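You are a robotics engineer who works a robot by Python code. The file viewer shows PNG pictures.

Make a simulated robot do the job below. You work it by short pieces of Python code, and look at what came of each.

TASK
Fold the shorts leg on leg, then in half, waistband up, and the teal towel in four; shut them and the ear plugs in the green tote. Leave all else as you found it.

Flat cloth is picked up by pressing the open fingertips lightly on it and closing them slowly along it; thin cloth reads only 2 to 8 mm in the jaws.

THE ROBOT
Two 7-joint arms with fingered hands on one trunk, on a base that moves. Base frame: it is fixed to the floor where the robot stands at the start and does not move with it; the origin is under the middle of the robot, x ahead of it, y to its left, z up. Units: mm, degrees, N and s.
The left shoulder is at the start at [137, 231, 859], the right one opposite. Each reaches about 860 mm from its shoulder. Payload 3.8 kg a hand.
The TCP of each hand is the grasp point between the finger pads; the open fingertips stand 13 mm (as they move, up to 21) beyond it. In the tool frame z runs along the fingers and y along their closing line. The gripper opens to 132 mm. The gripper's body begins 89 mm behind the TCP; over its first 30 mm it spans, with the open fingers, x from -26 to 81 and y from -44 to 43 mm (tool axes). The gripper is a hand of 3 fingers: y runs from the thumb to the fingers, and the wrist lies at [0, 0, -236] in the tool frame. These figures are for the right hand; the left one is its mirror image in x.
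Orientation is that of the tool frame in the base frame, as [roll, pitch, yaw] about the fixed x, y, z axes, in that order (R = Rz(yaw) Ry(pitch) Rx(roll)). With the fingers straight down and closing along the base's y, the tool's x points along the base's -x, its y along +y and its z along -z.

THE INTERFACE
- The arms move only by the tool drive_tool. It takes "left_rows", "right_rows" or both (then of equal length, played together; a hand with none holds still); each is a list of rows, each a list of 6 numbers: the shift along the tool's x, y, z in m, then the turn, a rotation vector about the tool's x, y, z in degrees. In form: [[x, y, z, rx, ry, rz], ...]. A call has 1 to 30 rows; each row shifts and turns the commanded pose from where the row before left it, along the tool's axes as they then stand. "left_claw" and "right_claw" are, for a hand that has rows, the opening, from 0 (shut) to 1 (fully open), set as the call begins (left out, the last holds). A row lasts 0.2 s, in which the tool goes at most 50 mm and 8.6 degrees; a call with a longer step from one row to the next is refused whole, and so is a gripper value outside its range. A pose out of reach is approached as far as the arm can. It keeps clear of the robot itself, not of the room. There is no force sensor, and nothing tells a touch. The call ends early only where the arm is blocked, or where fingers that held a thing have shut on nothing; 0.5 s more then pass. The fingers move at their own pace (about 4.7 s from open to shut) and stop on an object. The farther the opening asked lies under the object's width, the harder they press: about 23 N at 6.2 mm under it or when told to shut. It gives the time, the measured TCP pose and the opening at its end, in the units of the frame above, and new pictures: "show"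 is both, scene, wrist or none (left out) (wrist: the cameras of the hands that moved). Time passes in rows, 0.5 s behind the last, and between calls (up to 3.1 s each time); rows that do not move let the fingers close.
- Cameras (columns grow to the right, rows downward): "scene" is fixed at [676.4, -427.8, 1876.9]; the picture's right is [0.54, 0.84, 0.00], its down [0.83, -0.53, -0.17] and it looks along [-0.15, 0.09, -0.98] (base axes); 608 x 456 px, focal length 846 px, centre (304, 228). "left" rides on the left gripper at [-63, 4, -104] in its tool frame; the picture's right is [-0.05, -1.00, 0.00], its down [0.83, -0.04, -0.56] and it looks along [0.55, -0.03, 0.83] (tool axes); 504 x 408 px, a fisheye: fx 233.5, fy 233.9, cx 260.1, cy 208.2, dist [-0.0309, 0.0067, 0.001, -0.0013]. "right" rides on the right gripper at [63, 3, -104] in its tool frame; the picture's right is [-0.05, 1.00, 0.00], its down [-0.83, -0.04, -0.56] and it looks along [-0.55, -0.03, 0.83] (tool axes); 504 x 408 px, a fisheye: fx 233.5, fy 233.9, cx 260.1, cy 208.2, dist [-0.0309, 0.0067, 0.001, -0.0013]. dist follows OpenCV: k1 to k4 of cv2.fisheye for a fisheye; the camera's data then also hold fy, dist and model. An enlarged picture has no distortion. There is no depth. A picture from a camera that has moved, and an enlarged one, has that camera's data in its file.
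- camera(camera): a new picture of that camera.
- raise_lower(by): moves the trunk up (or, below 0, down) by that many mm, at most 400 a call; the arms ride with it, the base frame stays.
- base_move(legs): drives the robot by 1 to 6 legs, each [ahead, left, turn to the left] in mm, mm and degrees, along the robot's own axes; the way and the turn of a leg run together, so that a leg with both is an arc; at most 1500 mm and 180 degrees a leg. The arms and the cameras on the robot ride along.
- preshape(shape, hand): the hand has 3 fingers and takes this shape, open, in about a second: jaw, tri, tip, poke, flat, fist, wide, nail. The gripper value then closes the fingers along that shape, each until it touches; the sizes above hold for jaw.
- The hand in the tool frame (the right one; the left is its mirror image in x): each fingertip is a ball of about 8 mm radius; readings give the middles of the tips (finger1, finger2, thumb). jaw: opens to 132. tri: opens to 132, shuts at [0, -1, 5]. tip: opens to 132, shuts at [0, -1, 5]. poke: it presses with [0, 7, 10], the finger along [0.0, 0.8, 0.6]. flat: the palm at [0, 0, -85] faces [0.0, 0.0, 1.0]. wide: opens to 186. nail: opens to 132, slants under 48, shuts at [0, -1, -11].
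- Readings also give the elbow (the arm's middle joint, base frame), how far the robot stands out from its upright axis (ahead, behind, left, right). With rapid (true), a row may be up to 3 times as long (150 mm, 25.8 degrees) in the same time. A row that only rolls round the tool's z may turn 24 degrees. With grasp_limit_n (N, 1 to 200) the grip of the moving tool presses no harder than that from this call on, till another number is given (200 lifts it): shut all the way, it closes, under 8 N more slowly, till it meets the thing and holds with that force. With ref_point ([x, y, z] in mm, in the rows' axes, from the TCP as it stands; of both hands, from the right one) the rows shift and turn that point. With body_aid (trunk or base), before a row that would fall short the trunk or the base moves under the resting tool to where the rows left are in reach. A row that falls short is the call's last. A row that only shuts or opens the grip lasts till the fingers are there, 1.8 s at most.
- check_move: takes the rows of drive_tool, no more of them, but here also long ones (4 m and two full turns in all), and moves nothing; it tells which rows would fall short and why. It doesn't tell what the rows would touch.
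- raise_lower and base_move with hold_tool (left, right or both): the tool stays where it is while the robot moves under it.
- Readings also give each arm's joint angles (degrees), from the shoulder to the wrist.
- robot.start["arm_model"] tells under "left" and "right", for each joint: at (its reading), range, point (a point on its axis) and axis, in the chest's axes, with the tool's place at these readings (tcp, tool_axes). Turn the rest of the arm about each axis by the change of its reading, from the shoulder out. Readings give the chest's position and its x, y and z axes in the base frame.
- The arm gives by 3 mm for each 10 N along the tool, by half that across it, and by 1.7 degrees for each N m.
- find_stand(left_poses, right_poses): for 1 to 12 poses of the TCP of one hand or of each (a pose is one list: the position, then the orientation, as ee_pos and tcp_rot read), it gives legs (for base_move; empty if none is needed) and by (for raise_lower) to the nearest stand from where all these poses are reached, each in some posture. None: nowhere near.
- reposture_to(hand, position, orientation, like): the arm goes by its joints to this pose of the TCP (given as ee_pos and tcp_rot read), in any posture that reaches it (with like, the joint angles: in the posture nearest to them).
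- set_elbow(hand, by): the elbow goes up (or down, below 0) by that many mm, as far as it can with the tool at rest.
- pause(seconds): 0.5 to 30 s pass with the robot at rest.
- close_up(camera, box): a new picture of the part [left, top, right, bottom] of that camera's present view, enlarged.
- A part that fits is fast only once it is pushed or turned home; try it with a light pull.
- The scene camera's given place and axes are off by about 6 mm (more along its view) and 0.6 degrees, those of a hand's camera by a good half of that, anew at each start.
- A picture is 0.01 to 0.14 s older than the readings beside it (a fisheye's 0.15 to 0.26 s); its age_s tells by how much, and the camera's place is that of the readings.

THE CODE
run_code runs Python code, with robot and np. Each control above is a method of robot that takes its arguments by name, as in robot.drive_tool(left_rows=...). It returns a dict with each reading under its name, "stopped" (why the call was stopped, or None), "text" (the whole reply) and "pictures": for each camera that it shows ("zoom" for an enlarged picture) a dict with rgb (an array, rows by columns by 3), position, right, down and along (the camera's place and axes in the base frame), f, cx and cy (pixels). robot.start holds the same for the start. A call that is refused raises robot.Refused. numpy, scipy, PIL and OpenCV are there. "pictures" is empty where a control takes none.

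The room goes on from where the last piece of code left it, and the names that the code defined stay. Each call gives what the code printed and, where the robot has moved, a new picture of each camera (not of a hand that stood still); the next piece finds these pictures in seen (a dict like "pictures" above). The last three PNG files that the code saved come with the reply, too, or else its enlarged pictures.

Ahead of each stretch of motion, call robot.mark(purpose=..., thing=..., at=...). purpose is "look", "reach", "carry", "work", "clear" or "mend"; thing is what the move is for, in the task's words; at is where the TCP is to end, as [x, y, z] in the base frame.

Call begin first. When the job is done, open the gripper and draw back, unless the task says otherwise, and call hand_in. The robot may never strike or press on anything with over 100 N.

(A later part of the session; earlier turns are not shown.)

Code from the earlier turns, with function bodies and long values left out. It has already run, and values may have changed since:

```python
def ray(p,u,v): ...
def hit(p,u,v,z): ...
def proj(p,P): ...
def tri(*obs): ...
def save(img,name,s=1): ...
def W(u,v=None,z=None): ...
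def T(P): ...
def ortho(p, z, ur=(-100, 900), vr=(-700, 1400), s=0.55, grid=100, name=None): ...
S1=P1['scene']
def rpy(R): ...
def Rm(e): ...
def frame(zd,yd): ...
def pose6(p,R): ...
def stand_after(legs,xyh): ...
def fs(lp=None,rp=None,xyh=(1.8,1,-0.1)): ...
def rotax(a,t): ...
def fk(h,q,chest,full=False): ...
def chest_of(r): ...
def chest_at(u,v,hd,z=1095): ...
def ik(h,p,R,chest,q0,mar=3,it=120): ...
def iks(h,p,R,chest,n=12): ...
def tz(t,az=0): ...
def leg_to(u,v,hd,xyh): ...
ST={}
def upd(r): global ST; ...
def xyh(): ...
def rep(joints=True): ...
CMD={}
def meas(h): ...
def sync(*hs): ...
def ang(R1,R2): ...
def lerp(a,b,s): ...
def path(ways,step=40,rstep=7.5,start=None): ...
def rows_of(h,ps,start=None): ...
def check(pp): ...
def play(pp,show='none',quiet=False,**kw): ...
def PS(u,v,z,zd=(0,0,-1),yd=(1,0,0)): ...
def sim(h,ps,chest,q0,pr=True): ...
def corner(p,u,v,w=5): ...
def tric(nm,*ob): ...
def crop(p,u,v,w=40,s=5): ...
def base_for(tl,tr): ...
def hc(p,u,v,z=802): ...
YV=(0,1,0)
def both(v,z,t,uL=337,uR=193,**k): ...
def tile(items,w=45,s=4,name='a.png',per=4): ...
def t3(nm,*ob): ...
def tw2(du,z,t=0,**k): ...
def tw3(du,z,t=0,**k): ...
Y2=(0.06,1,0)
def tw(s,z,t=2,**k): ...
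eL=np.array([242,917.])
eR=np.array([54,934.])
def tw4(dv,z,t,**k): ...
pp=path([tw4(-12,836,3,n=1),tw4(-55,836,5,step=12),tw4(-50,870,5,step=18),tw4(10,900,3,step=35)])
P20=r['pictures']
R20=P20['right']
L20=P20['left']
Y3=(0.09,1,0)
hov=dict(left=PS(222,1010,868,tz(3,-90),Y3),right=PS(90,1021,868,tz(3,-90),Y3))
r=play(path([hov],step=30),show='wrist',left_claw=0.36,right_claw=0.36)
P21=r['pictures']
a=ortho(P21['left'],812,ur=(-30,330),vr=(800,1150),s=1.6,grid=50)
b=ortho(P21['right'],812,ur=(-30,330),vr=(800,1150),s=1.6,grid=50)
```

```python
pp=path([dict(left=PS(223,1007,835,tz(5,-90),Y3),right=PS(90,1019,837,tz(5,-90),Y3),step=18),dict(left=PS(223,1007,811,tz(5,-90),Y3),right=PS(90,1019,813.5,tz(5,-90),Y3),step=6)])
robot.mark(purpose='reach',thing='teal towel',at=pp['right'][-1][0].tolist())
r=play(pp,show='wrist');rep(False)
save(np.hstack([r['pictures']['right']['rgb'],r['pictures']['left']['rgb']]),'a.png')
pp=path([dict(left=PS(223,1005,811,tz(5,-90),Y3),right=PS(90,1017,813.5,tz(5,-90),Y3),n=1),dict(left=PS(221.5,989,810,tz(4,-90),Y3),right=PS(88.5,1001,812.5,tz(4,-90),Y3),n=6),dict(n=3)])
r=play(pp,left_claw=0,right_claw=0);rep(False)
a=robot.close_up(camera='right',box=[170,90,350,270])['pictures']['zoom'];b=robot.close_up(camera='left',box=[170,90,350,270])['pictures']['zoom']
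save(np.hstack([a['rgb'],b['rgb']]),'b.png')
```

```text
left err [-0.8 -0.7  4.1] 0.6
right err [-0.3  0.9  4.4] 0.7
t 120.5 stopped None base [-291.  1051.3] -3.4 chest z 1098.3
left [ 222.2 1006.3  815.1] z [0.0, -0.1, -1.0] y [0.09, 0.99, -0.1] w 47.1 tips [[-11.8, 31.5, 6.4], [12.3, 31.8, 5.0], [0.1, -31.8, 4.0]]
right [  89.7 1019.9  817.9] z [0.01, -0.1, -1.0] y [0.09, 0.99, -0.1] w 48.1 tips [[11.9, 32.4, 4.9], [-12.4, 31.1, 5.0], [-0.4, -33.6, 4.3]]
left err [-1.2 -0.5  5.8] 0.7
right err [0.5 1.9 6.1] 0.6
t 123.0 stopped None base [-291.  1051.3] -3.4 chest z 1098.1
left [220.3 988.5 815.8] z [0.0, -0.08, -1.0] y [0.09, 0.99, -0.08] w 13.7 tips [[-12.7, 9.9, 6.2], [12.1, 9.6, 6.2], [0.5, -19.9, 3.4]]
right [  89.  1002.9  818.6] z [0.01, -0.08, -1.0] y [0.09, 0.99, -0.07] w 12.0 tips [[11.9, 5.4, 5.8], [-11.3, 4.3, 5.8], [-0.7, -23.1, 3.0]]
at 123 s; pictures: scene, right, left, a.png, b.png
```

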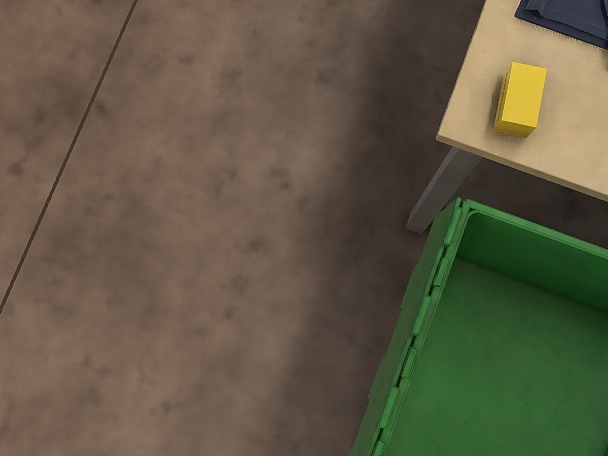

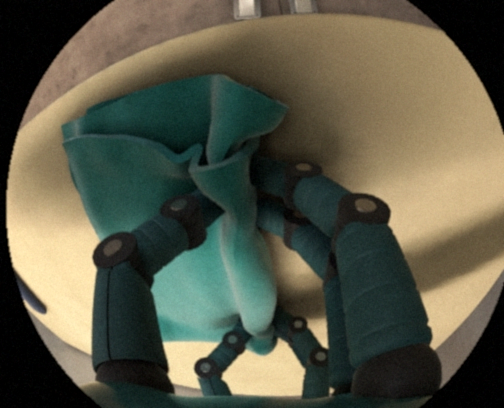

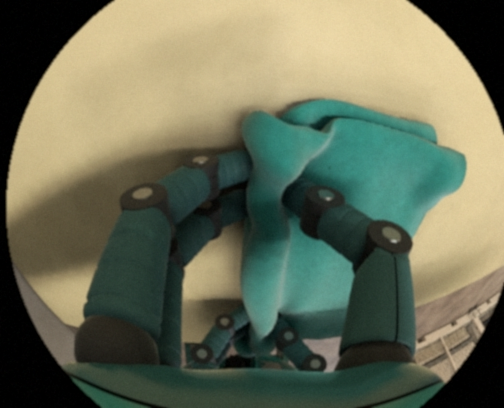

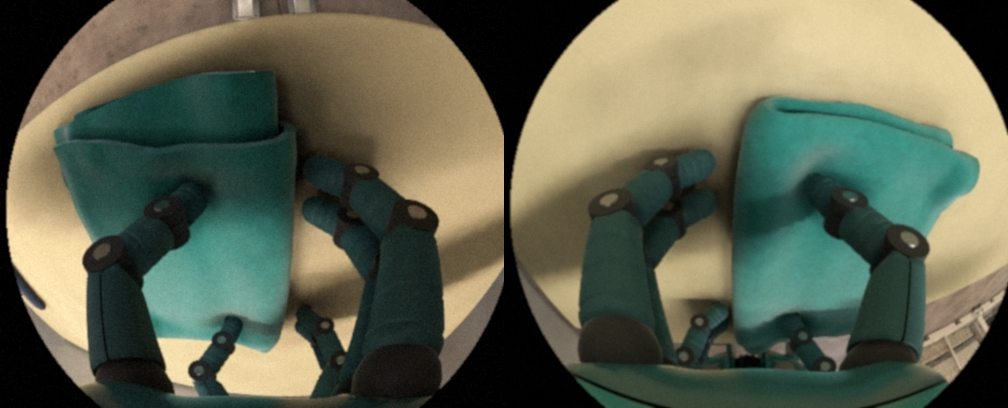

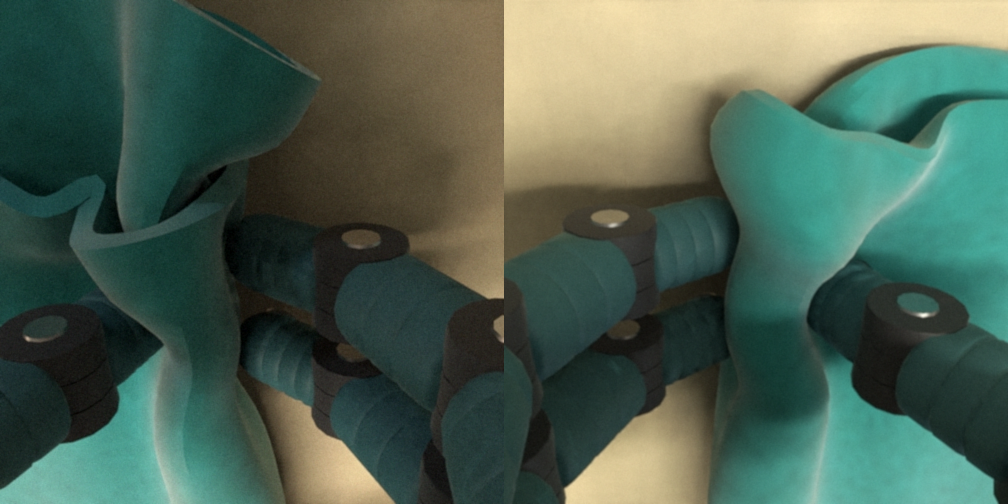

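```python
def tw5(dv,z,t=4,**k): return dict(left=PS(221.5+dv*0.09,989+dv,z-2,tz(t,-90),Y3),right=PS(88.5+dv*0.09,1001+dv,z,tz(t,-90),Y3),**k)
pp=path([tw5(-2,835,step=12),tw5(-25,880,step=20),tw5(-60,925,step=24),dict(left=PS(222,930,1003,tz(4,-90),(0.06,1,0)),right=PS(89,938,1005,tz(4,-90),(0.06,1,0)),step=28)])
robot.mark(purpose='carry',thing='teal towel',at=pp['right'][-1][0].tolist())
r=play(pp,show='wrist');rep()
```

```text
left err [-1.1 -0.3  0. ] 0.1
right err [-0.6 -0.1  0.7] 0.2
t 126.0 stopped None base [-291.  1051.3] -3.4 chest z 1098.3
left [ 220.9  929.7 1003. ] z [0.0, -0.07, -1.0] y [0.06, 1.0, -0.07] w 13.3 tips [[-11.4, 8.5, 5.8], [12.0, 7.0, 4.9], [0.4, -18.3, 2.7]]
    q [127.4, 25.8, -73.2, 67.0, -76.9, 94.0, -19.4] elbow [ 110.9 1220.6 1191.9]
right [  88.4  937.9 1005.7] z [0.0, -0.07, -1.0] y [0.06, 1.0, -0.07] w 11.4 tips [[12.8, 2.7, 5.0], [-12.2, 2.7, 4.3], [0.0, -20.6, 2.5]]
    q [120.6, 57.2, -65.2, 118.7, 109.8, -100.9, 0.8] elbow [  47.   662.3 1196. ]
at 126 s; pictures: scene, right, left
```

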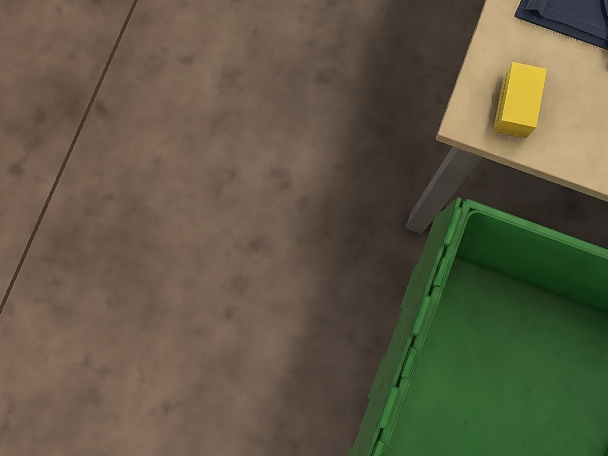

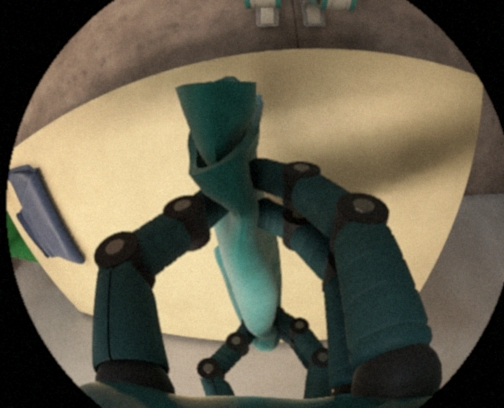

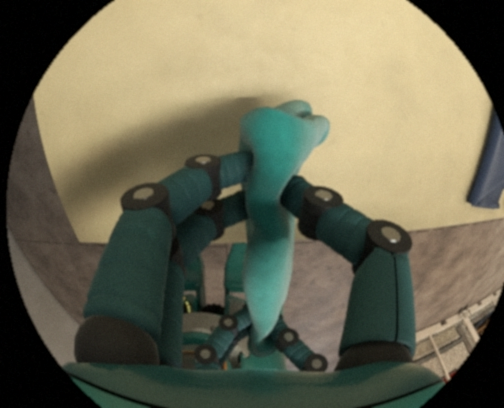

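```python
def legs_to(pts):
    c=list(xyh());out=[]
    for u,v,hd in pts:
        out.append(leg_to(u,v,hd,c));p=W(u,v,0);c=[p[0],p[1],37.5+hd]
    return out
lgs=legs_to([(-280,-130,0),(-200,-410,0)]);print(lgs)
robot.mark(purpose='carry',thing='teal towel',at=W(185,-500,1005).tolist())
r=upd(robot.base_move(legs=lgs));rep();sync()
```

```text
[[46.08339540146526, -1180.6500141350773, 3.4000000000000057], [80.00000000000006, -280.00000000000006, 0.0]]
t 140.4 stopped None base [-188.  -422.9] 0.8 chest z 1098.2
left [ 329.4 -505.6 1002.4] z [0.01, -0.07, -1.0] y [-0.02, 1.0, -0.07] w 13.3 tips [[-11.4, 8.5, 5.8], [12.0, 7.0, 4.9], [0.4, -18.3, 2.7]]
    q [127.4, 25.7, -73.3, 67.0, -77.0, 94.0, -19.5] elbow [ 197.9 -224.9 1192.1]
right [ 197.1 -507.6 1005.4] z [0.01, -0.07, -1.0] y [-0.02, 1.0, -0.07] w 11.4 tips [[12.8, 2.7, 5.0], [-12.2, 2.7, 4.3], [0.0, -20.6, 2.5]]
    q [120.5, 57.1, -65.2, 118.7, 109.7, -100.9, 0.9] elbow [ 177.  -786.2 1196. ]
at 141 s; pictures: scene, right, left
```

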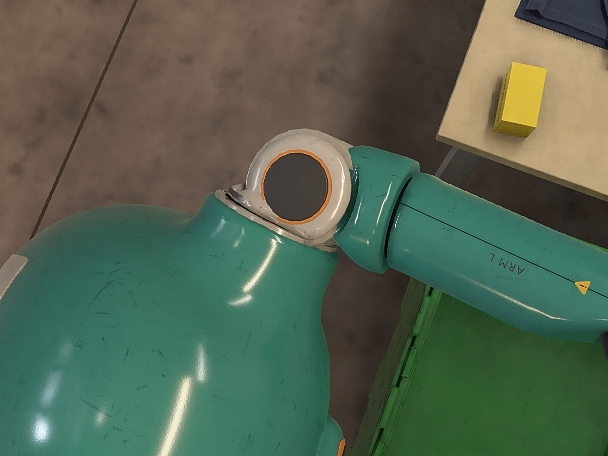

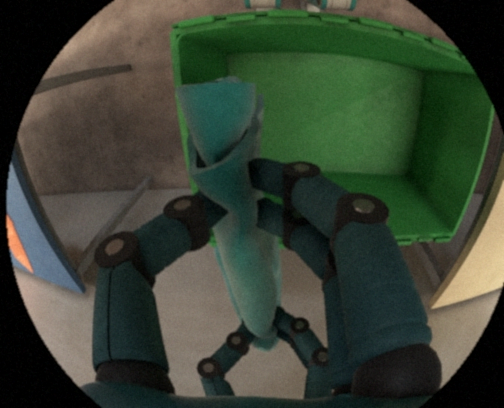

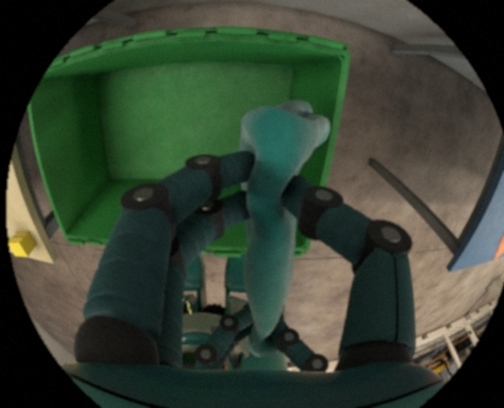

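```python
P22=dict(seen);L22=P22['left'];R22=P22['right']
def zoom(c,box): return robot.close_up(camera=c,box=box)['pictures']['zoom']
ZR1=zoom('right',[160,0,340,180]);ZR2=zoom('right',[340,20,504,250]);ZL1=zoom('left',[20,40,200,260]);ZL2=zoom('left',[220,10,380,170])
def br(im,g=0.7): return (255*(im/255.)**g).astype(np.uint8)
save(br(np.vstack([np.hstack([ZR1['rgb'],ZR2['rgb']]),np.hstack([ZL1['rgb'],ZL2['rgb']])])),'a.png')
save(br(np.hstack([R22['rgb'],L22['rgb']])),'b.png',1.5)
```

```text
at 141 s; pictures: a.png, b.png
```

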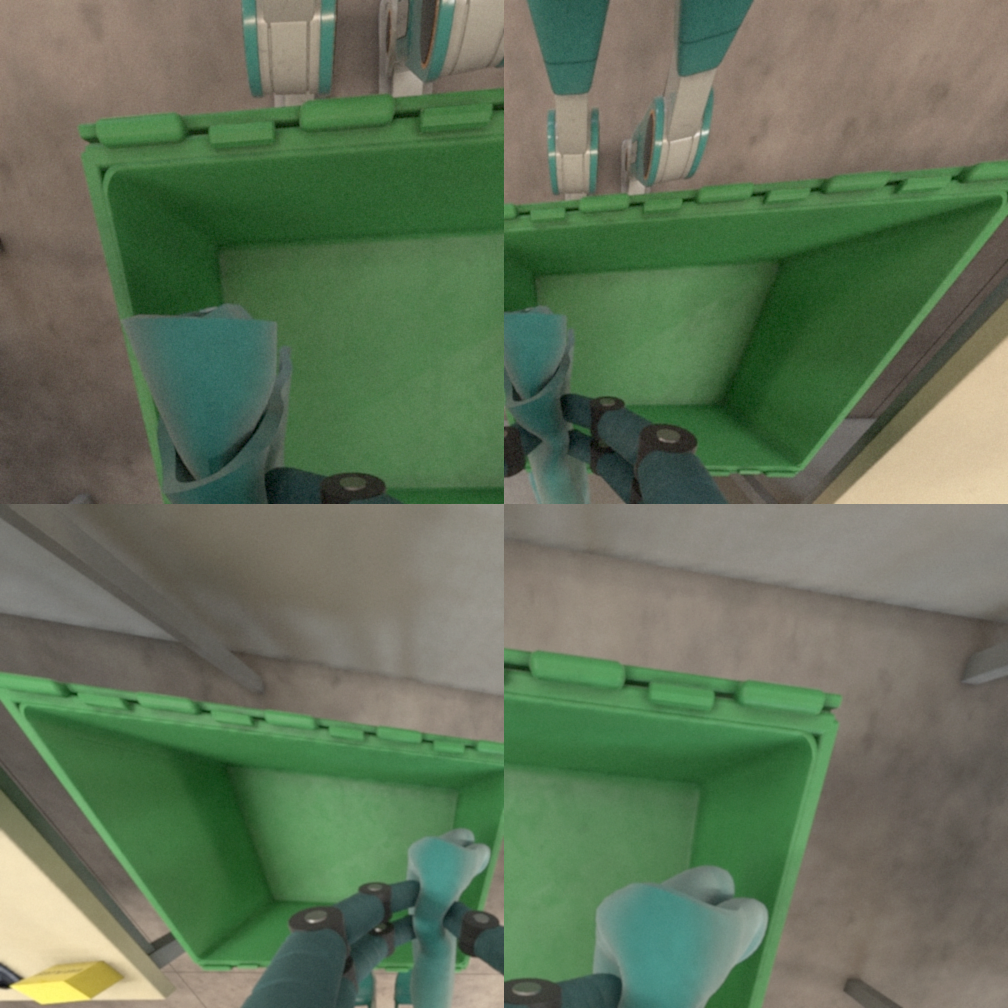

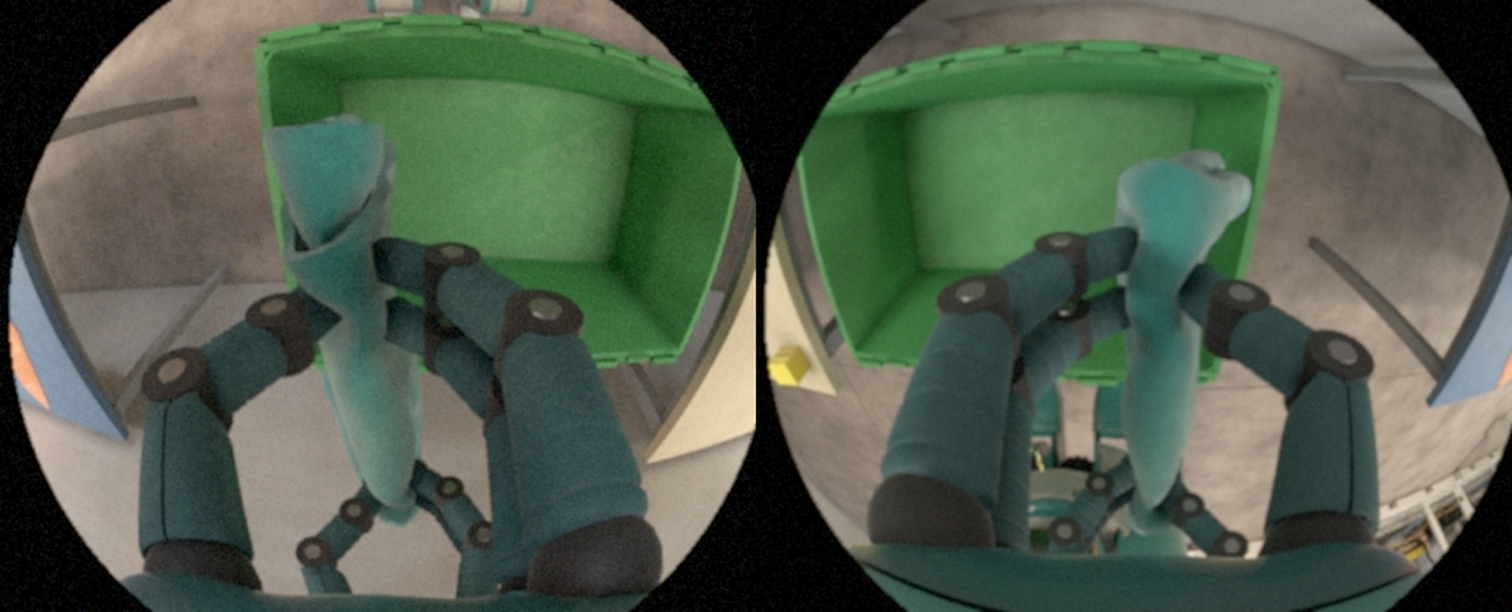

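```python
t3('floor near-left',(ZR2,276,261),(ZL1,273,397))
t3('floor far-left',(ZR2,218,405),(ZL1,229,262))
t3('rim near-left in',(ZR2,494,204),(ZL1,200,452),(S1,472,211))
t3('rim far-left in',(ZR2,294,467),(ZL1,28,205))
for z in (520,530,540): print(z,'floor NR',T(hit(ZR1,219,246,z)),'FR',T(hit(ZL2,196,279,z)),'NL',T(hit(ZR2,276,261,z)),'FL',T(hit(ZL1,229,262,z)))
for z in (760,768): print(z,'rim NR in',T(hit(ZR1,108,172,z)),'FR in',T(hit(ZL2,312,236,z)),'NR out',T(hit(ZR1,83,152,z)),'FR out',T(hit(ZL2,331,212,z)),'hinge N',T(hit(ZR1,140,130,z)),T(hit(ZR2,480,174,z)),'hinge F',T(hit(ZL2,280,193,z)),T(hit(ZL1,35,183,z)))
print('wall',T(hit(ZL2,200,66,0)),T(hit(ZL2,400,100,0)),T(hit(ZL1,400,171,0)))
print('blue table',t3('',(R22,85,293),(L22,448,270)))
ortho(R22,765,ur=(-50,550),vr=(-750,50),s=.75,name=None);a=ortho(R22,765,ur=(-50,550),vr=(-750,50),s=.8);b=ortho(L22,765,ur=(-50,550),vr=(-750,50),s=.8);save(br(np.hstack([a,b])),'a.png')
```

```text
floor near-left [ 80.5 -66.6 478.2] [6.5 6.5]
floor far-left [425.  -80.3 488.1] [2.6 2.6]
rim near-left in [ 75.9 -63.6 753.9] [9.8 6.5 5. ]
rim far-left in [448.1 -51.5 745. ] [4.5 4.5]
520 floor NR [  84.3 -619.6  520. ] FR [ 418.5 -614.7  520. ] NL [  84.  -102.7  520. ] FL [ 423.3 -104.7  520. ]
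530 floor NR [  85.1 -617.6  530. ] FR [ 418.  -612.7  530. ] NL [  84.8 -109.4  530. ] FL [ 422.8 -111.3  530. ]
540 floor NR [  86.  -615.5  540. ] FR [ 417.6 -610.7  540. ] NL [  85.7 -116.2  540. ] FL [ 422.3 -118.   540. ]
760 rim NR in [  61.8 -641.5  760. ] FR in [ 436.7 -640.5  760. ] NR out [  51.5 -655.6  760. ] FR out [ 449.6 -649.3  760. ] hinge N [  43.6 -614.4  760. ] [  44.8 -105.   760. ] hinge F [ 456.  -612.8  760. ] [463.5 -98.7 760. ]
768 rim NR in [  63.4 -638.2  768. ] FR in [ 435.6 -637.1  768. ] NR out [  53.3 -652.1  768. ] FR out [ 448.3 -645.7  768. ] hinge N [  45.7 -611.8  768. ] [  46.8 -114.   768. ] hinge F [ 454.5 -610.1  768. ] [ 461.9 -107.8  768. ]
wall [ 749.7 -678.1    0. ] [  741.8 -1064.6     0. ] [ 758.6 -457.1    0. ]
 [ 280.4 -672.  1029.8] [3.6 3.6]
blue table [ 280.4 -672.  1029.8]
at 141 s; pictures: a.png
```

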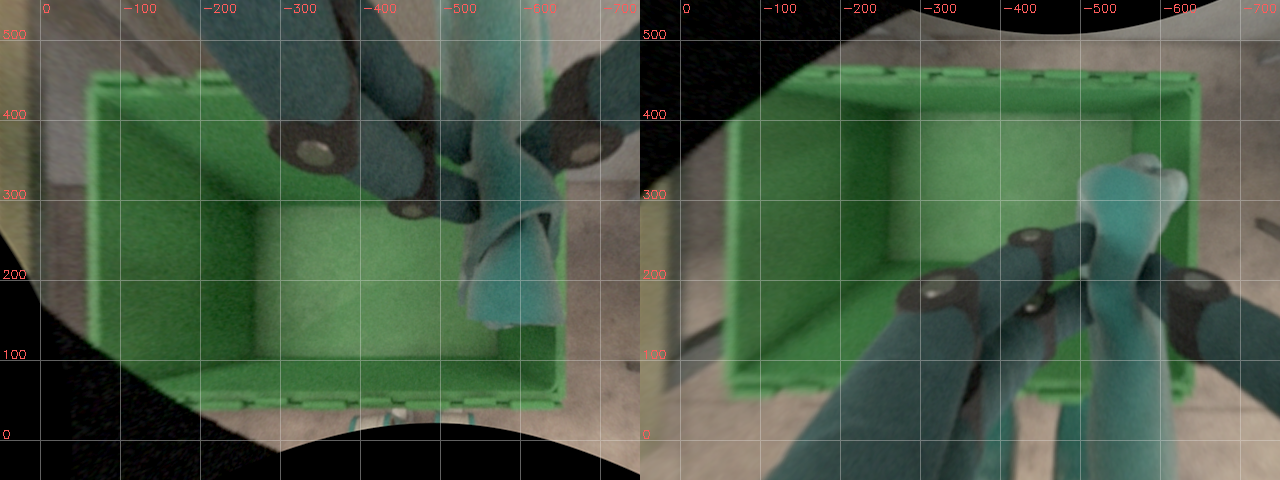

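```python
def tote_pts():
    pts=[]
    for z in np.arange(490,766,8):
        s=(z-488)/272;u0=81-18*s;u1=424+13*s;v0=-625-15*s;v1=-82+16*s
        for u in np.arange(u0,u1,8): pts+= [(u,v0,z),(u,v1,z)]
        for v in np.arange(v0,v1,8): pts+= [(u0,v,z),(u1,v,z)]
    for v in np.arange(-650,-55,8): pts+=[(45,v,768),(55,v,768),(448,v,768),(460,v,768)]
    for u in np.arange(50,450,8): pts+=[(u,-652,762),(u,-55,762)]
    return np.array(pts)
from scipy.spatial import cKDTree
TP=cKDTree(tote_pts())
def arm_spheres(h,q,chest,w=10):
    p,R,pts,_=fk(h,q,chest,True);sx=1 if h=='right' else -1;S=[]
    for s in np.linspace(0,1,9): S.append((pts[3]+(pts[5]-pts[3])*s,52-12*s,'fore'))
    for s in np.linspace(0,1,6): S.append((pts[1]+(pts[3]-pts[1])*s,55,'upper'))
    for z in (-200,-170,-140,-110): S.append((p+R@[0,0,z],44,'body'))
    S.append((p+R@[63*sx,3,-104],22,'cam'))
    k=38+w*0.28
    for x in (-12,12): S+= [(p+R@[x,k,-42],14,'fing'),(p+R@[x,8+w/2,5],8,'tip')]
    S+=[(p+R@[0,-k,-42],14,'thumb'),(p+R@[0,-9-w/2,4],8,'tip')]
    return S
def clear(h,q,chest,w=10,tree=None):
    S=arm_spheres(h,q,chest,w);d=(tree or TP).query(np.array([T(s[0]) for s in S]))[0]-np.array([s[1] for s in S]);i=d.argmin();return round(d[i]),S[i][2]
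def simc(pp,chest,q0=None,w=10,every=2):
    out={}
    for h in pp:
        q=np.array((q0 or {}).get(h,ST[h+'_joint angles']),float)
        for i,(p,R) in enumerate(pp[h]):
            q,e=ik(h,p,R,chest,q)
            if i%every==0 or e>1 or i==len(pp[h])-1: print(h[0],i,T(p),np.round(q).astype(int),round(e),'elb',T(fk(h,q,chest,True)[2][3]).round(),clear(h,q,chest,w))
        out[h]=q
    return out
def tl(v,z,t,uL=322,uR=189,**k): return dict(left=PS(uL,v,z-2,tz(t,-90),YV),right=PS(uR,v,z,tz(t,-90),YV),**k)
ways=[tl(-555,720,15),tl(-580,628,25),tl(-558,592,25),tl(-515,548,18),tl(-487,522,8)]
for zc in (1000,960):
    st={h:(CMD[h][0]-[0,0,1098-zc],CMD[h][1]) for h in CMD}
    simc(path(ways,start=st),chest_at(-188,-423,0.8,zc),w=20,every=3)
```

```text
l 0 [ 327.9 -515.5  867.1] [129  29 -73  77 -80  90 -13] 0 elb [ 229. -210. 1066.] (130, 'tip')
l 3 [ 323.5 -545.1  755.3] [118  27 -77  80 -89  76 -12] 0 elb [ 234. -207.  996.] (62, 'thumb')
l 6 [ 322.  -571.7  656.7] [107  23 -79  77 -96  61 -15] 0 elb [ 225. -206.  926.] (27, 'thumb')
l 9 [ 322. -558.  590.] [ 99  24 -81  74 -99  53 -21] 0 elb [ 213. -191.  883.] (26, 'cam')
l 12 [ 322. -501.  533.] [  99   23  -87   70 -101   57  -20] 0 elb [ 209. -194.  875.] (24, 'cam')
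l 13 [ 322. -487.  520.] [  99   21  -89   67 -102   60  -20] 0 elb [ 208. -205.  874.] (24, 'cam')
r 0 [ 195.5 -517.1  869.9] [ 123   58  -66  126  107 -101    7] 0 elb [ 206. -788. 1070.] (140, 'tip')
r 3 [ 190.6 -545.5  757.5] [113  56 -77 130  91 -98  10] 0 elb [ 212. -790. 1011.] (63, 'thumb')
r 6 [ 189.  -571.7  658.7] [104  50 -88 124  77 -98  11] 0 elb [ 216. -773.  953.] (27, 'thumb')
r 9 [ 189. -558.  592.] [100  41 -94 114  70 -97  11] 0 elb [ 217. -737.  909.] (36, 'cam')
r 12 [ 189. -501.  535.] [ 94  37 -93 107  63 -85   9] 0 elb [ 207. -726.  872.] (25, 'fore')
r 13 [ 189. -487.  522.] [ 92  38 -92 107  61 -80   8] 0 elb [ 201. -733.  864.] (15, 'fore')
l 0 [ 327.5 -517.9  827.8] [132  30 -72  80 -81  90 -11] 0 elb [ 239. -207. 1023.] (106, 'tip')
l 3 [ 322. -555.  718.] [120  27 -76  83 -90  75 -10] 0 elb [ 244. -205.  951.] (41, 'thumb')
l 6 [ 322. -580.  626.] [109  26 -78  80 -97  59 -14] 0 elb [ 234. -197.  881.] (20, 'thumb')
l 9 [ 322.  -536.5  568. ] [ 104   28  -81   81 -100   57  -16] 0 elb [ 227. -175.  858.] (26, 'cam')
l 12 [ 322. -487.  520.] [ 105   26  -87   76 -102   64  -15] 0 elb [ 226. -189.  854.] (24, 'cam')
r 0 [ 195.1 -519.4  830.5] [ 126   58  -65  128  108 -102    9] 0 elb [ 216. -787. 1027.] (113, 'tip')
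r 3 [ 189. -555.  720.] [ 115   57  -76  132   92 -101   12] 0 elb [ 221. -790.  968.] (41, 'thumb')
r 6 [ 189. -580.  628.] [ 108   50  -88  125   79 -102   13] 0 elb [ 227. -768.  913.] (20, 'thumb')
r 9 [ 189.  -536.5  570. ] [103  42 -91 117  72 -97  13] 0 elb [ 229. -734.  873.] (33, 'fore')
r 12 [ 189. -487.  522.] [ 97  41 -90 114  64 -84  11] 0 elb [ 217. -739.  841.] (0, 'fore')
at 141 s; pictures: none, as the robot has not moved
```

```python
ways=[tl(-555,720,15),tl(-580,628,25),tl(-558,592,25),tl(-515,548,20),tl(-487,524,14)]
for zc in (1040,1065):
    st={h:(CMD[h][0]-[0,0,1098-zc],CMD[h][1]) for h in CMD}
    simc(path(ways,start=st),chest_at(-188,-423,0.8,zc),w=20,every=4)
check(path(ways))
```

```text
l 0 [ 328.1 -513.8  906.7] [127  28 -73  75 -80  90 -15] 0 elb [ 219. -213. 1109.] (161, 'tip')
l 4 [ 323.2 -546.8  755.7] [113  24 -79  77 -90  72 -14] 0 elb [ 223. -213. 1017.] (61, 'thumb')
l 8 [ 322. -580.  626.] [ 98  18 -81  66 -96  52 -24] 0 elb [ 201. -220.  923.] (20, 'thumb')
l 12 [ 322. -515.  546.] [ 91  20 -85  63 -98  50 -29] 0 elb [ 188. -197.  891.] (24, 'cam')
l 13 [ 322. -487.  522.] [  91   19  -88   60 -100   52  -29] 0 elb [ 186. -201.  887.] (24, 'cam')
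r 0 [ 195.8 -515.5  909.5] [ 121   58  -66  124  106 -100    5] 0 elb [ 196. -789. 1114.] (172, 'tip')
r 4 [ 190.4 -547.1  757.9] [107  54 -81 127  85 -95   8] 0 elb [ 204. -789. 1033.] (62, 'thumb')
r 8 [ 189. -580.  628.] [ 97  44 -95 114  69 -95   8] 0 elb [ 204. -756.  956.] (20, 'thumb')
r 12 [ 189. -515.  548.] [ 91  31 -96  99  63 -87   6] 0 elb [ 196. -703.  901.] (33, 'cam')
r 13 [ 189. -487.  524.] [ 88  30 -95  95  61 -81   5] 0 elb [ 189. -698.  886.] (32, 'cam')
l 0 [ 328.3 -512.7  933.5] [126  27 -74  73 -79  90 -16] 0 elb [ 213. -215. 1136.] (183, 'tip')
l 4 [ 324.1 -540.9  789.8] [112  24 -79  75 -89  73 -15] 0 elb [ 218. -214. 1050.] (77, 'tip')
l 8 [ 322.  -571.7  656.7] [ 98  17 -82  65 -95  55 -24] 0 elb [ 198. -225.  959.] (27, 'thumb')
l 12 [ 322.  -536.5  568. ] [ 89  16 -83  57 -96  48 -34] 0 elb [ 177. -215.  910.] (26, 'cam')
l 14 [ 322. -487.  522.] [ 88  15 -88  52 -98  50 -34] 0 elb [ 170. -218.  898.] (24, 'cam')
r 0 [ 196.  -514.4  936.3] [ 119   57  -67  123  106 -100    4] 0 elb [ 190. -789. 1142.] (194, 'tip')
r 4 [ 191.3 -541.5  792.1] [106  54 -80 126  86 -94   7] 0 elb [ 198. -789. 1066.] (77, 'tip')
r 8 [ 189.  -571.7  658.7] [ 96  45 -94 115  69 -92   7] 0 elb [ 198. -762.  988.] (27, 'thumb')
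r 12 [ 189.  -536.5  570. ] [ 89  32 -98  98  63 -87   5] 0 elb [ 190. -710.  929.] (35, 'cam')
r 14 [ 189. -487.  524.] [ 85  27 -97  90  60 -78   3] 0 elb [ 177. -691.  899.] (32, 'cam')
every row is in reach
left fingertips at the last pose, as now bent (base frame): [[1067.0, -292.0, 515.0], [1048.0, -307.0, 515.0], [1072.0, -318.0, 524.0]]
right fingertips at the last pose, as now bent (base frame): [[944.0, -392.0, 519.0], [963.0, -377.0, 519.0], [967.0, -402.0, 527.0]]
at 141 s; pictures: scene
```

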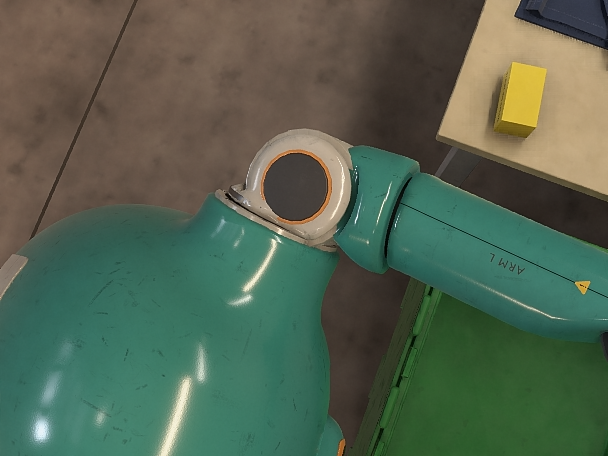

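```python
ways=[tl(-530,850,10),tl(-553,720,16),tl(-574,645,24,step=28)]
pp=path(ways)
robot.mark(purpose='carry',thing='teal towel',at=W(189,-487,524).tolist())
r=play(pp,show='wrist');rep()
for h in ('left','right'): print(clear(h,ST[h+'_joint angles'],chest_of(ST)))
P23=r['pictures'];save(br(np.hstack([P23['right']['rgb'],P23['left']['rgb']])),'b.png',1.5)
```

```text
left err [-0.6 -0.2 -0.8] 0.2
right err [ 1.  -1.   0.2] 0.1
t 143.8 stopped None base [-187.8 -423.2] 0.8 chest z 1098.1
left [ 321.4 -574.2  642.2] z [0.0, -0.4, -0.91] y [0.0, 0.91, -0.4] w 13.0 tips [[-11.1, 5.4, 4.7], [12.0, 5.6, 5.5], [0.3, -18.9, 3.4]]
    q [91.0, 11.7, -81.2, 54.4, -94.2, 50.5, -32.8] elbow [ 172.9 -241.1  962. ]
right [ 190.  -575.   645.2] z [0.0, -0.41, -0.91] y [-0.0, 0.91, -0.41] w 10.7 tips [[12.1, 1.8, 3.5], [-11.1, 1.7, 5.0], [0.1, -20.8, 2.7]]
    q [90.1, 39.6, -97.0, 105.9, 65.7, -89.4, 4.4] elbow [ 186.  -746.5  995.8]
(28, 'thumb')
(27, 'thumb')
at 144 s; pictures: scene, right, left, b.png
```

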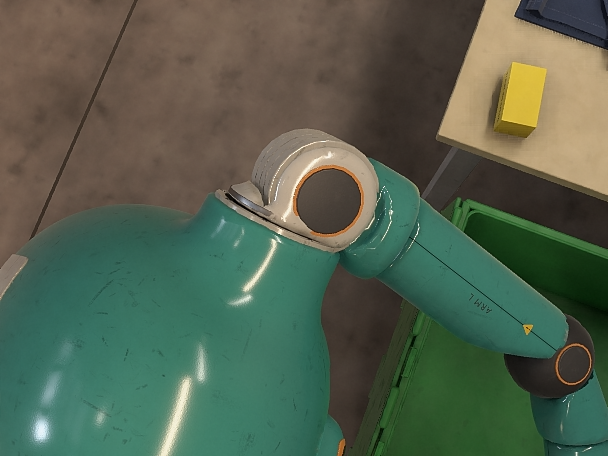

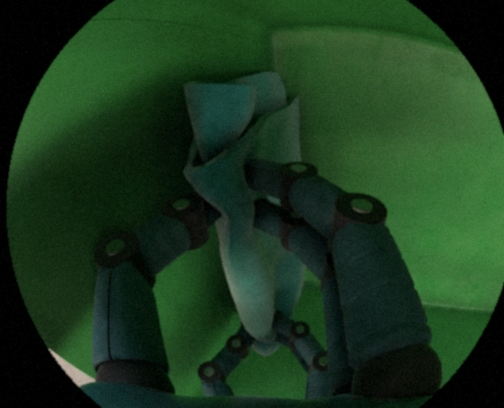

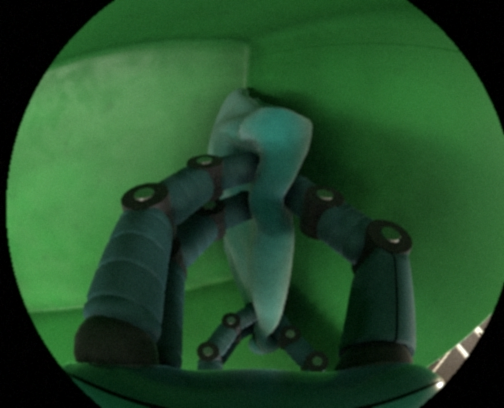

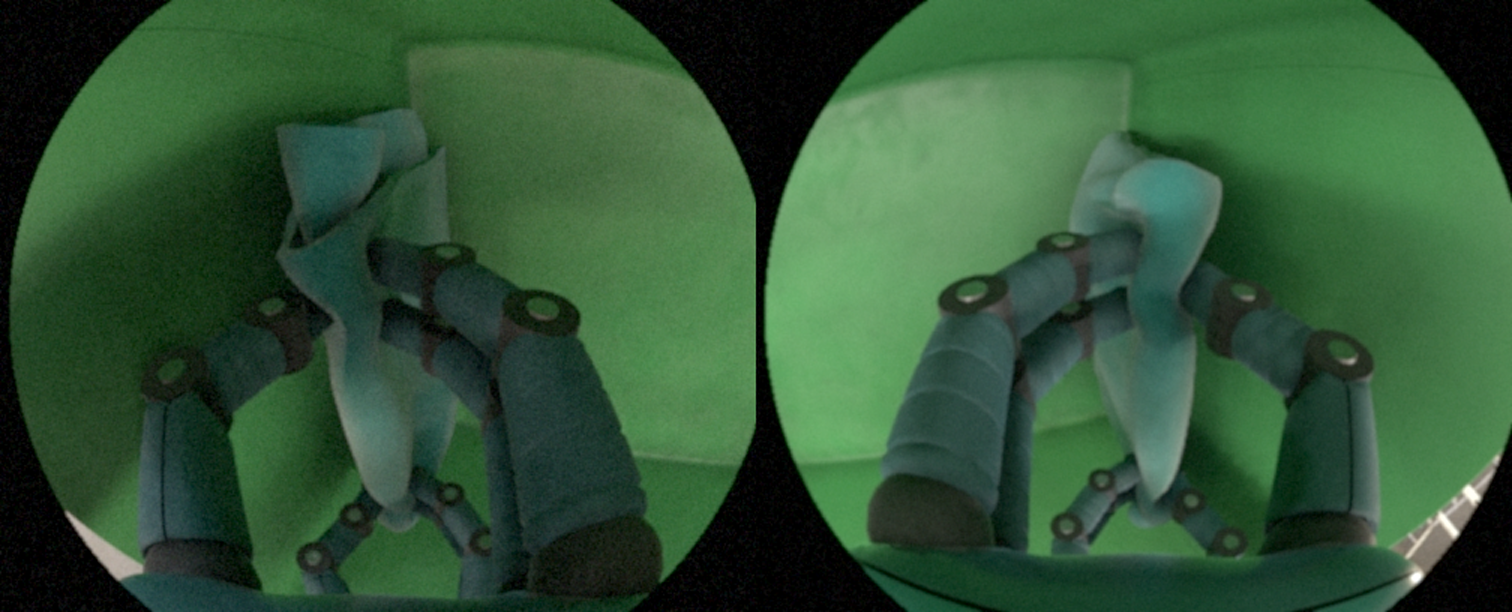

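```python
R23=P23['right'];L23=P23['left']
t3('NR',(R23,273,32),(ZR1,219,246));t3('FR',(L23,249,42),(ZL2,196,279))
for z in (480,490,500,510): print(z,'back: R',T(hit(R23,440,307,z)),'L',T(hit(L23,150,47,z)),'front: L',T(hit(L23,50,310,z)),'R',T(hit(R23,380,31,z)),'corner',T(hit(R23,273,32,z)),T(hit(L23,249,42,z)))
t3('towel low far',(R23,304,275),(L23,209,145));t3('towel low near',(R23,297,98),(L23,224,252))
```

```text
NR [  80.6 -625.   489.8] [1.5 1.5]
FR [ 418.2 -618.1  505.8] [1. 1.]
480 back: R [ 453.5 -310.3  480. ] L [ 418.3 -521.7  480. ] front: L [  61.9 -233.   480. ] R [  72.9 -512.2  480. ] corner [  77.5 -627.8  480. ] [ 421.  -628.5  480. ]
490 back: R [ 440.8 -318.9  490. ] L [ 417. -522.  490.] front: L [  74.5 -244.6  490. ] R [  74.9 -512.9  490. ] corner [  79.4 -624.1  490. ] [ 419.5 -624.6  490. ]
500 back: R [ 428.2 -327.4  500. ] L [ 415.7 -522.3  500. ] front: L [  87.1 -256.2  500. ] R [  77.  -513.7  500. ] corner [  81.3 -620.4  500. ] [ 418.1 -620.8  500. ]
510 back: R [ 415.5 -336.   510. ] L [ 414.4 -522.7  510. ] front: L [  99.7 -267.8  510. ] R [  79.1 -514.4  510. ] corner [  83.2 -616.7  510. ] [ 416.7 -617.   510. ]
towel low far [ 329.5 -564.2  570.5] [0.5 0.5]
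towel low near [ 154.  -591.6  509.1] [3.1 3.1]
at 144 s; pictures: none, as the robot has not moved
```

```python
ways=[tl(-577,625,25,step=12),tl(-558,596,25,step=14),tl(-520,560,21,step=16),tl(-492,538,14,step=14)]
pp=path(ways)
r=play(pp,show='wrist');rep()
for h in ('left','right'): print(clear(h,ST[h+'_joint angles'],chest_of(ST)))
P24=r['pictures'];save(br(np.hstack([P24['right']['rgb'],P24['left']['rgb']])),'b.png',1.5)
```

```text
left err [-0.5 -0.6 -0.3] 0.5
right err [ 1.  -0.8  0. ] 0.4
t 147.2 stopped None base [-187.8 -423.2] 0.8 chest z 1098.9
left [ 321.5 -492.6  535.7] z [-0.0, -0.25, -0.97] y [0.01, 0.97, -0.25] w 12.9 tips [[-11.3, 6.9, 4.1], [12.0, 5.6, 5.5], [0.3, -18.9, 3.4]]
    q [83.4, 7.7, -85.5, 38.6, -95.2, 49.3, -44.0] elbow [ 146.2 -248.2  920. ]
right [ 190.  -492.8  538. ] z [0.0, -0.25, -0.97] y [-0.0, 0.97, -0.25] w 10.0 tips [[11.3, 1.9, 4.9], [-11.1, 1.7, 5.0], [0.1, -20.8, 2.7]]
    q [81.2, 25.3, -97.4, 84.6, 58.9, -75.0, -0.3] elbow [ 163.9 -686.6  926.3]
(25, 'cam')
(33, 'cam')
at 147 s; pictures: scene, right, left, b.png
```

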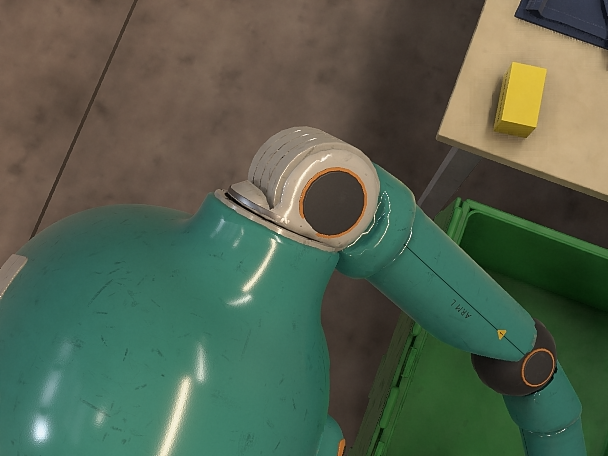

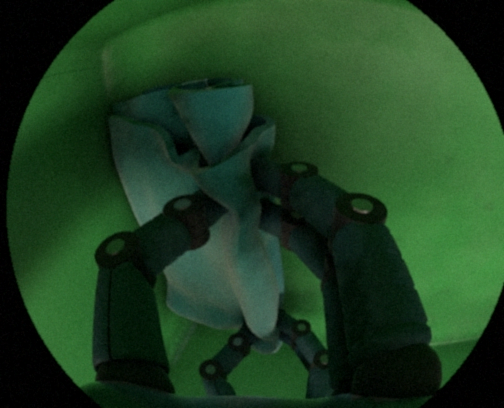

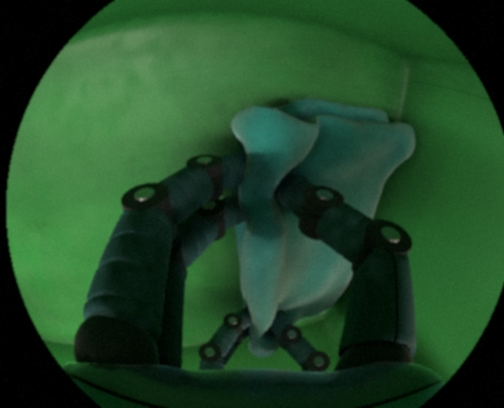

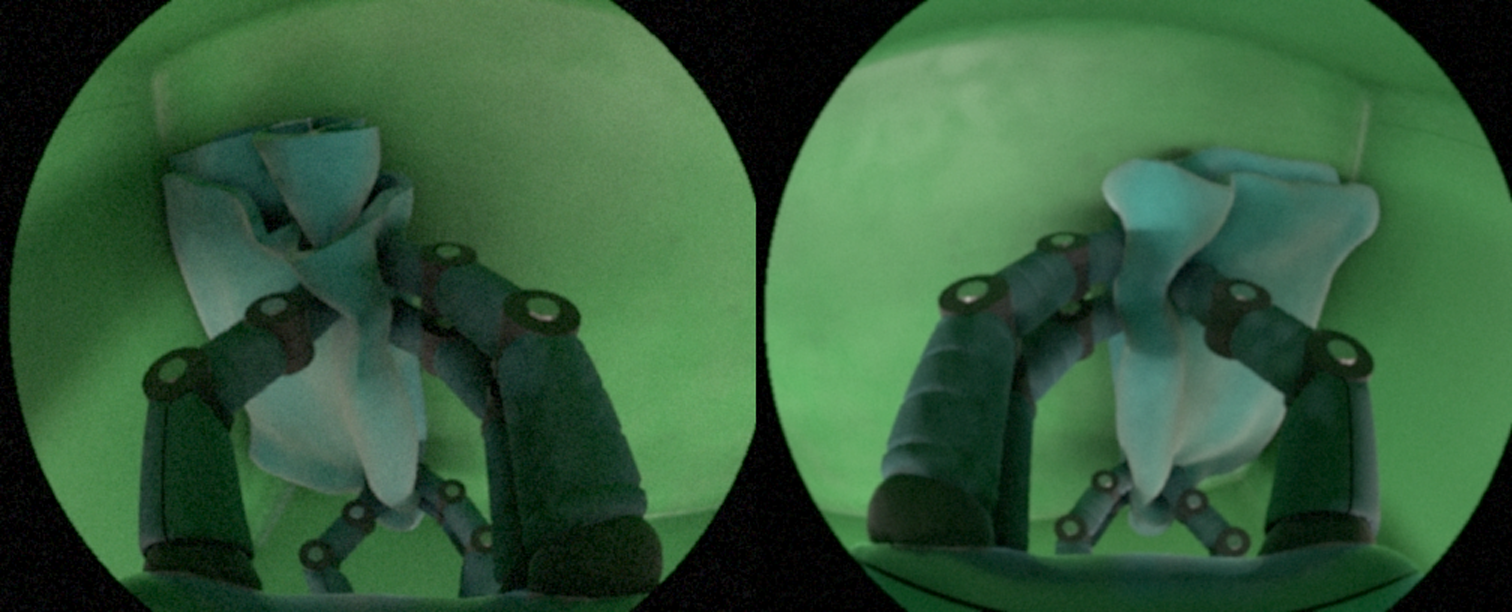

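```python
R24=P24['right'];L24=P24['left']
t3('NR',(R24,102,49),(R23,273,32),(ZR1,219,246));t3('FR',(L24,407,65),(L23,249,42),(ZL2,196,279))
for z in (480,490,500): print(z,'back: R',T(hit(R24,460,344,z)),'L',T(hit(L24,200,13,z)),'front: L',T(hit(L24,55,345,z)),'R',T(hit(R24,200,3,z)))
t3('towel far free',(R24,168,305),(L24,413,135))
pp=path([tl(-482,528,10,step=8),tl(-482,530,10,n=1)])
r=play(pp)
pp=path([tl(-482,532,10,n=7)])
r=play(pp,show='wrist',left_claw=0.42,right_claw=0.42);rep(False)
P25=r['pictures'];save(br(np.hstack([P25['right']['rgb'],P25['left']['rgb']])),'b.png',1.5)
```

```text
NR [  83.2 -619.6  509.6] [0.6 2.6 2.1]
FR [ 416.9 -620.6  497.5] [4.2 1.9 2.9]
480 back: R [ 504.6 -126.8  480. ] L [ 427.1 -464.8  480. ] front: L [   4.6 -107.   480. ] R [  66.1 -546.5  480. ]
490 back: R [ 480.5 -148.4  490. ] L [ 424.5 -464.8  490. ] front: L [  29. -130.  490.] R [  69.9 -541.3  490. ]
500 back: R [ 456.4 -169.9  500. ] L [ 421.8 -464.8  500. ] front: L [  53.4 -153.   500. ] R [  73.7 -536.2  500. ]
towel far free [ 357.8 -617.3  526.1] [5.3 5.3]
left err [-0.5 -0.4 -1.1] 0.4
right err [ 0.9 -1.3  0.6] 0.4
left err [ 0.6 -0.2  0.3] 0.2
right err [-0.2 -0.9 -0.4] 0.2
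t 150.7 stopped None base [-187.8 -423.2] 0.8 chest z 1098.9
left [ 322.6 -482.2  530.3] z [0.0, -0.17, -0.99] y [0.0, 0.99, -0.17] w 56.4 tips [[-12.2, 36.3, 4.8], [11.8, 35.9, 5.2], [-0.1, -37.0, 3.5]]
right [ 188.8 -482.9  531.6] z [0.0, -0.18, -0.98] y [-0.0, 0.98, -0.18] w 55.4 tips [[11.4, 35.5, 5.1], [-11.8, 36.4, 5.1], [0.0, -36.5, 4.0]]
at 151 s; pictures: scene, right, left, b.png
```

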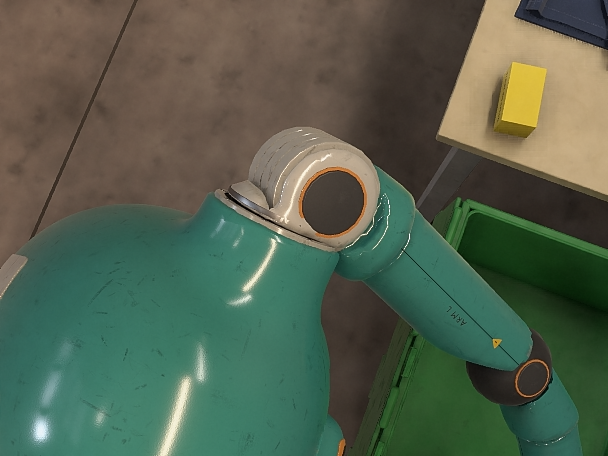

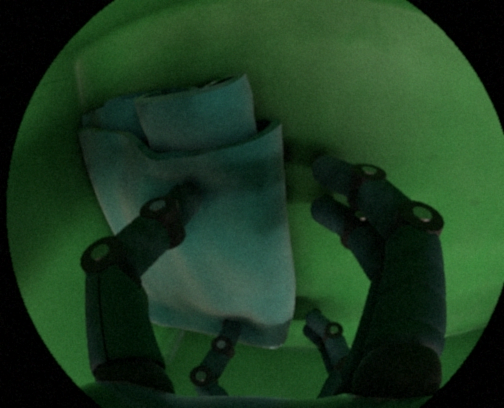

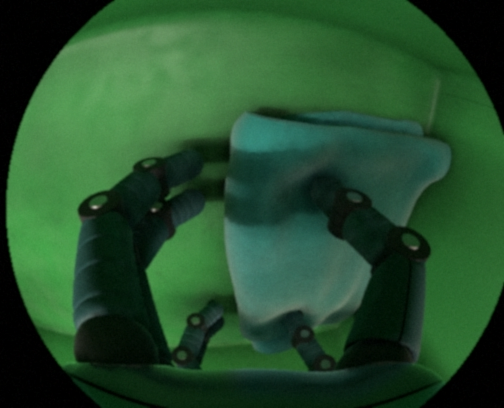

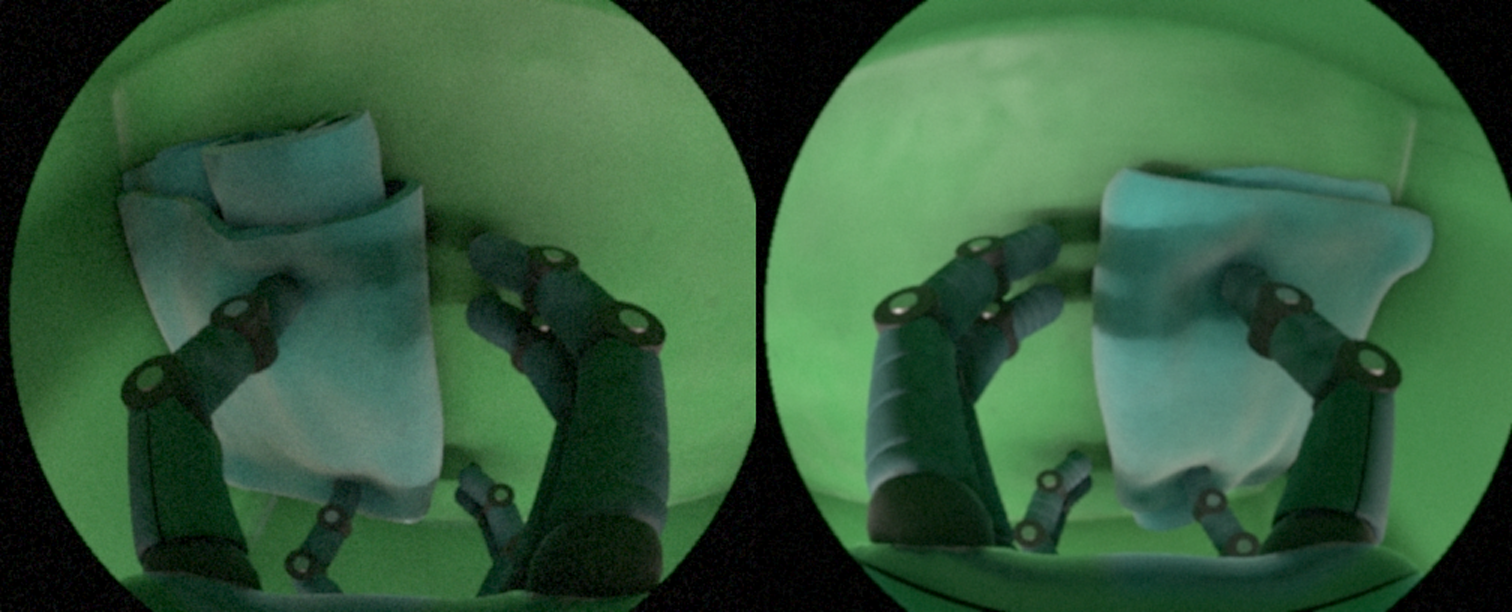

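```python
robot.mark(purpose='clear',thing='teal towel',at=W(189,-440,900).tolist())
pp=path([tl(-481,560,10,step=15),tl(-470,650,6,step=35)])
r=play(pp,show='wrist');rep(False)
P26=r['pictures']
a=ortho(P26['left'],518,ur=(60,440),vr=(-680,-330),s=1.6,grid=50);b=ortho(P26['right'],518,ur=(60,440),vr=(-680,-330),s=1.6,grid=50)
save(br(np.hstack([a,b])),'a.png')
a=zoom('right',[120,30,340,250]);b=zoom('left',[190,70,410,290]);save(br(np.hstack([a['rgb'],b['rgb']]),0.6),'b.png',1.4)
```

```text
left err [ 0.3  0.3 -0.1] 0.4
right err [ 0.3 -0.7  0.2] 0.3
t 152.2 stopped None base [-187.9 -423.1] 0.8 chest z 1098.1
left [ 322.3 -469.7  647.9] z [0.01, -0.1, -0.99] y [0.0, 0.99, -0.1] w 56.4 tips [[-12.2, 36.3, 4.8], [11.8, 35.9, 5.2], [-0.1, -37.0, 3.5]]
right [ 189.3 -470.7  650.2] z [0.0, -0.1, -0.99] y [-0.0, 0.99, -0.1] w 55.4 tips [[11.4, 35.5, 5.1], [-11.8, 36.4, 5.1], [0.0, -36.5, 4.0]]
at 152 s; pictures: scene, right, left, a.png, b.png
```

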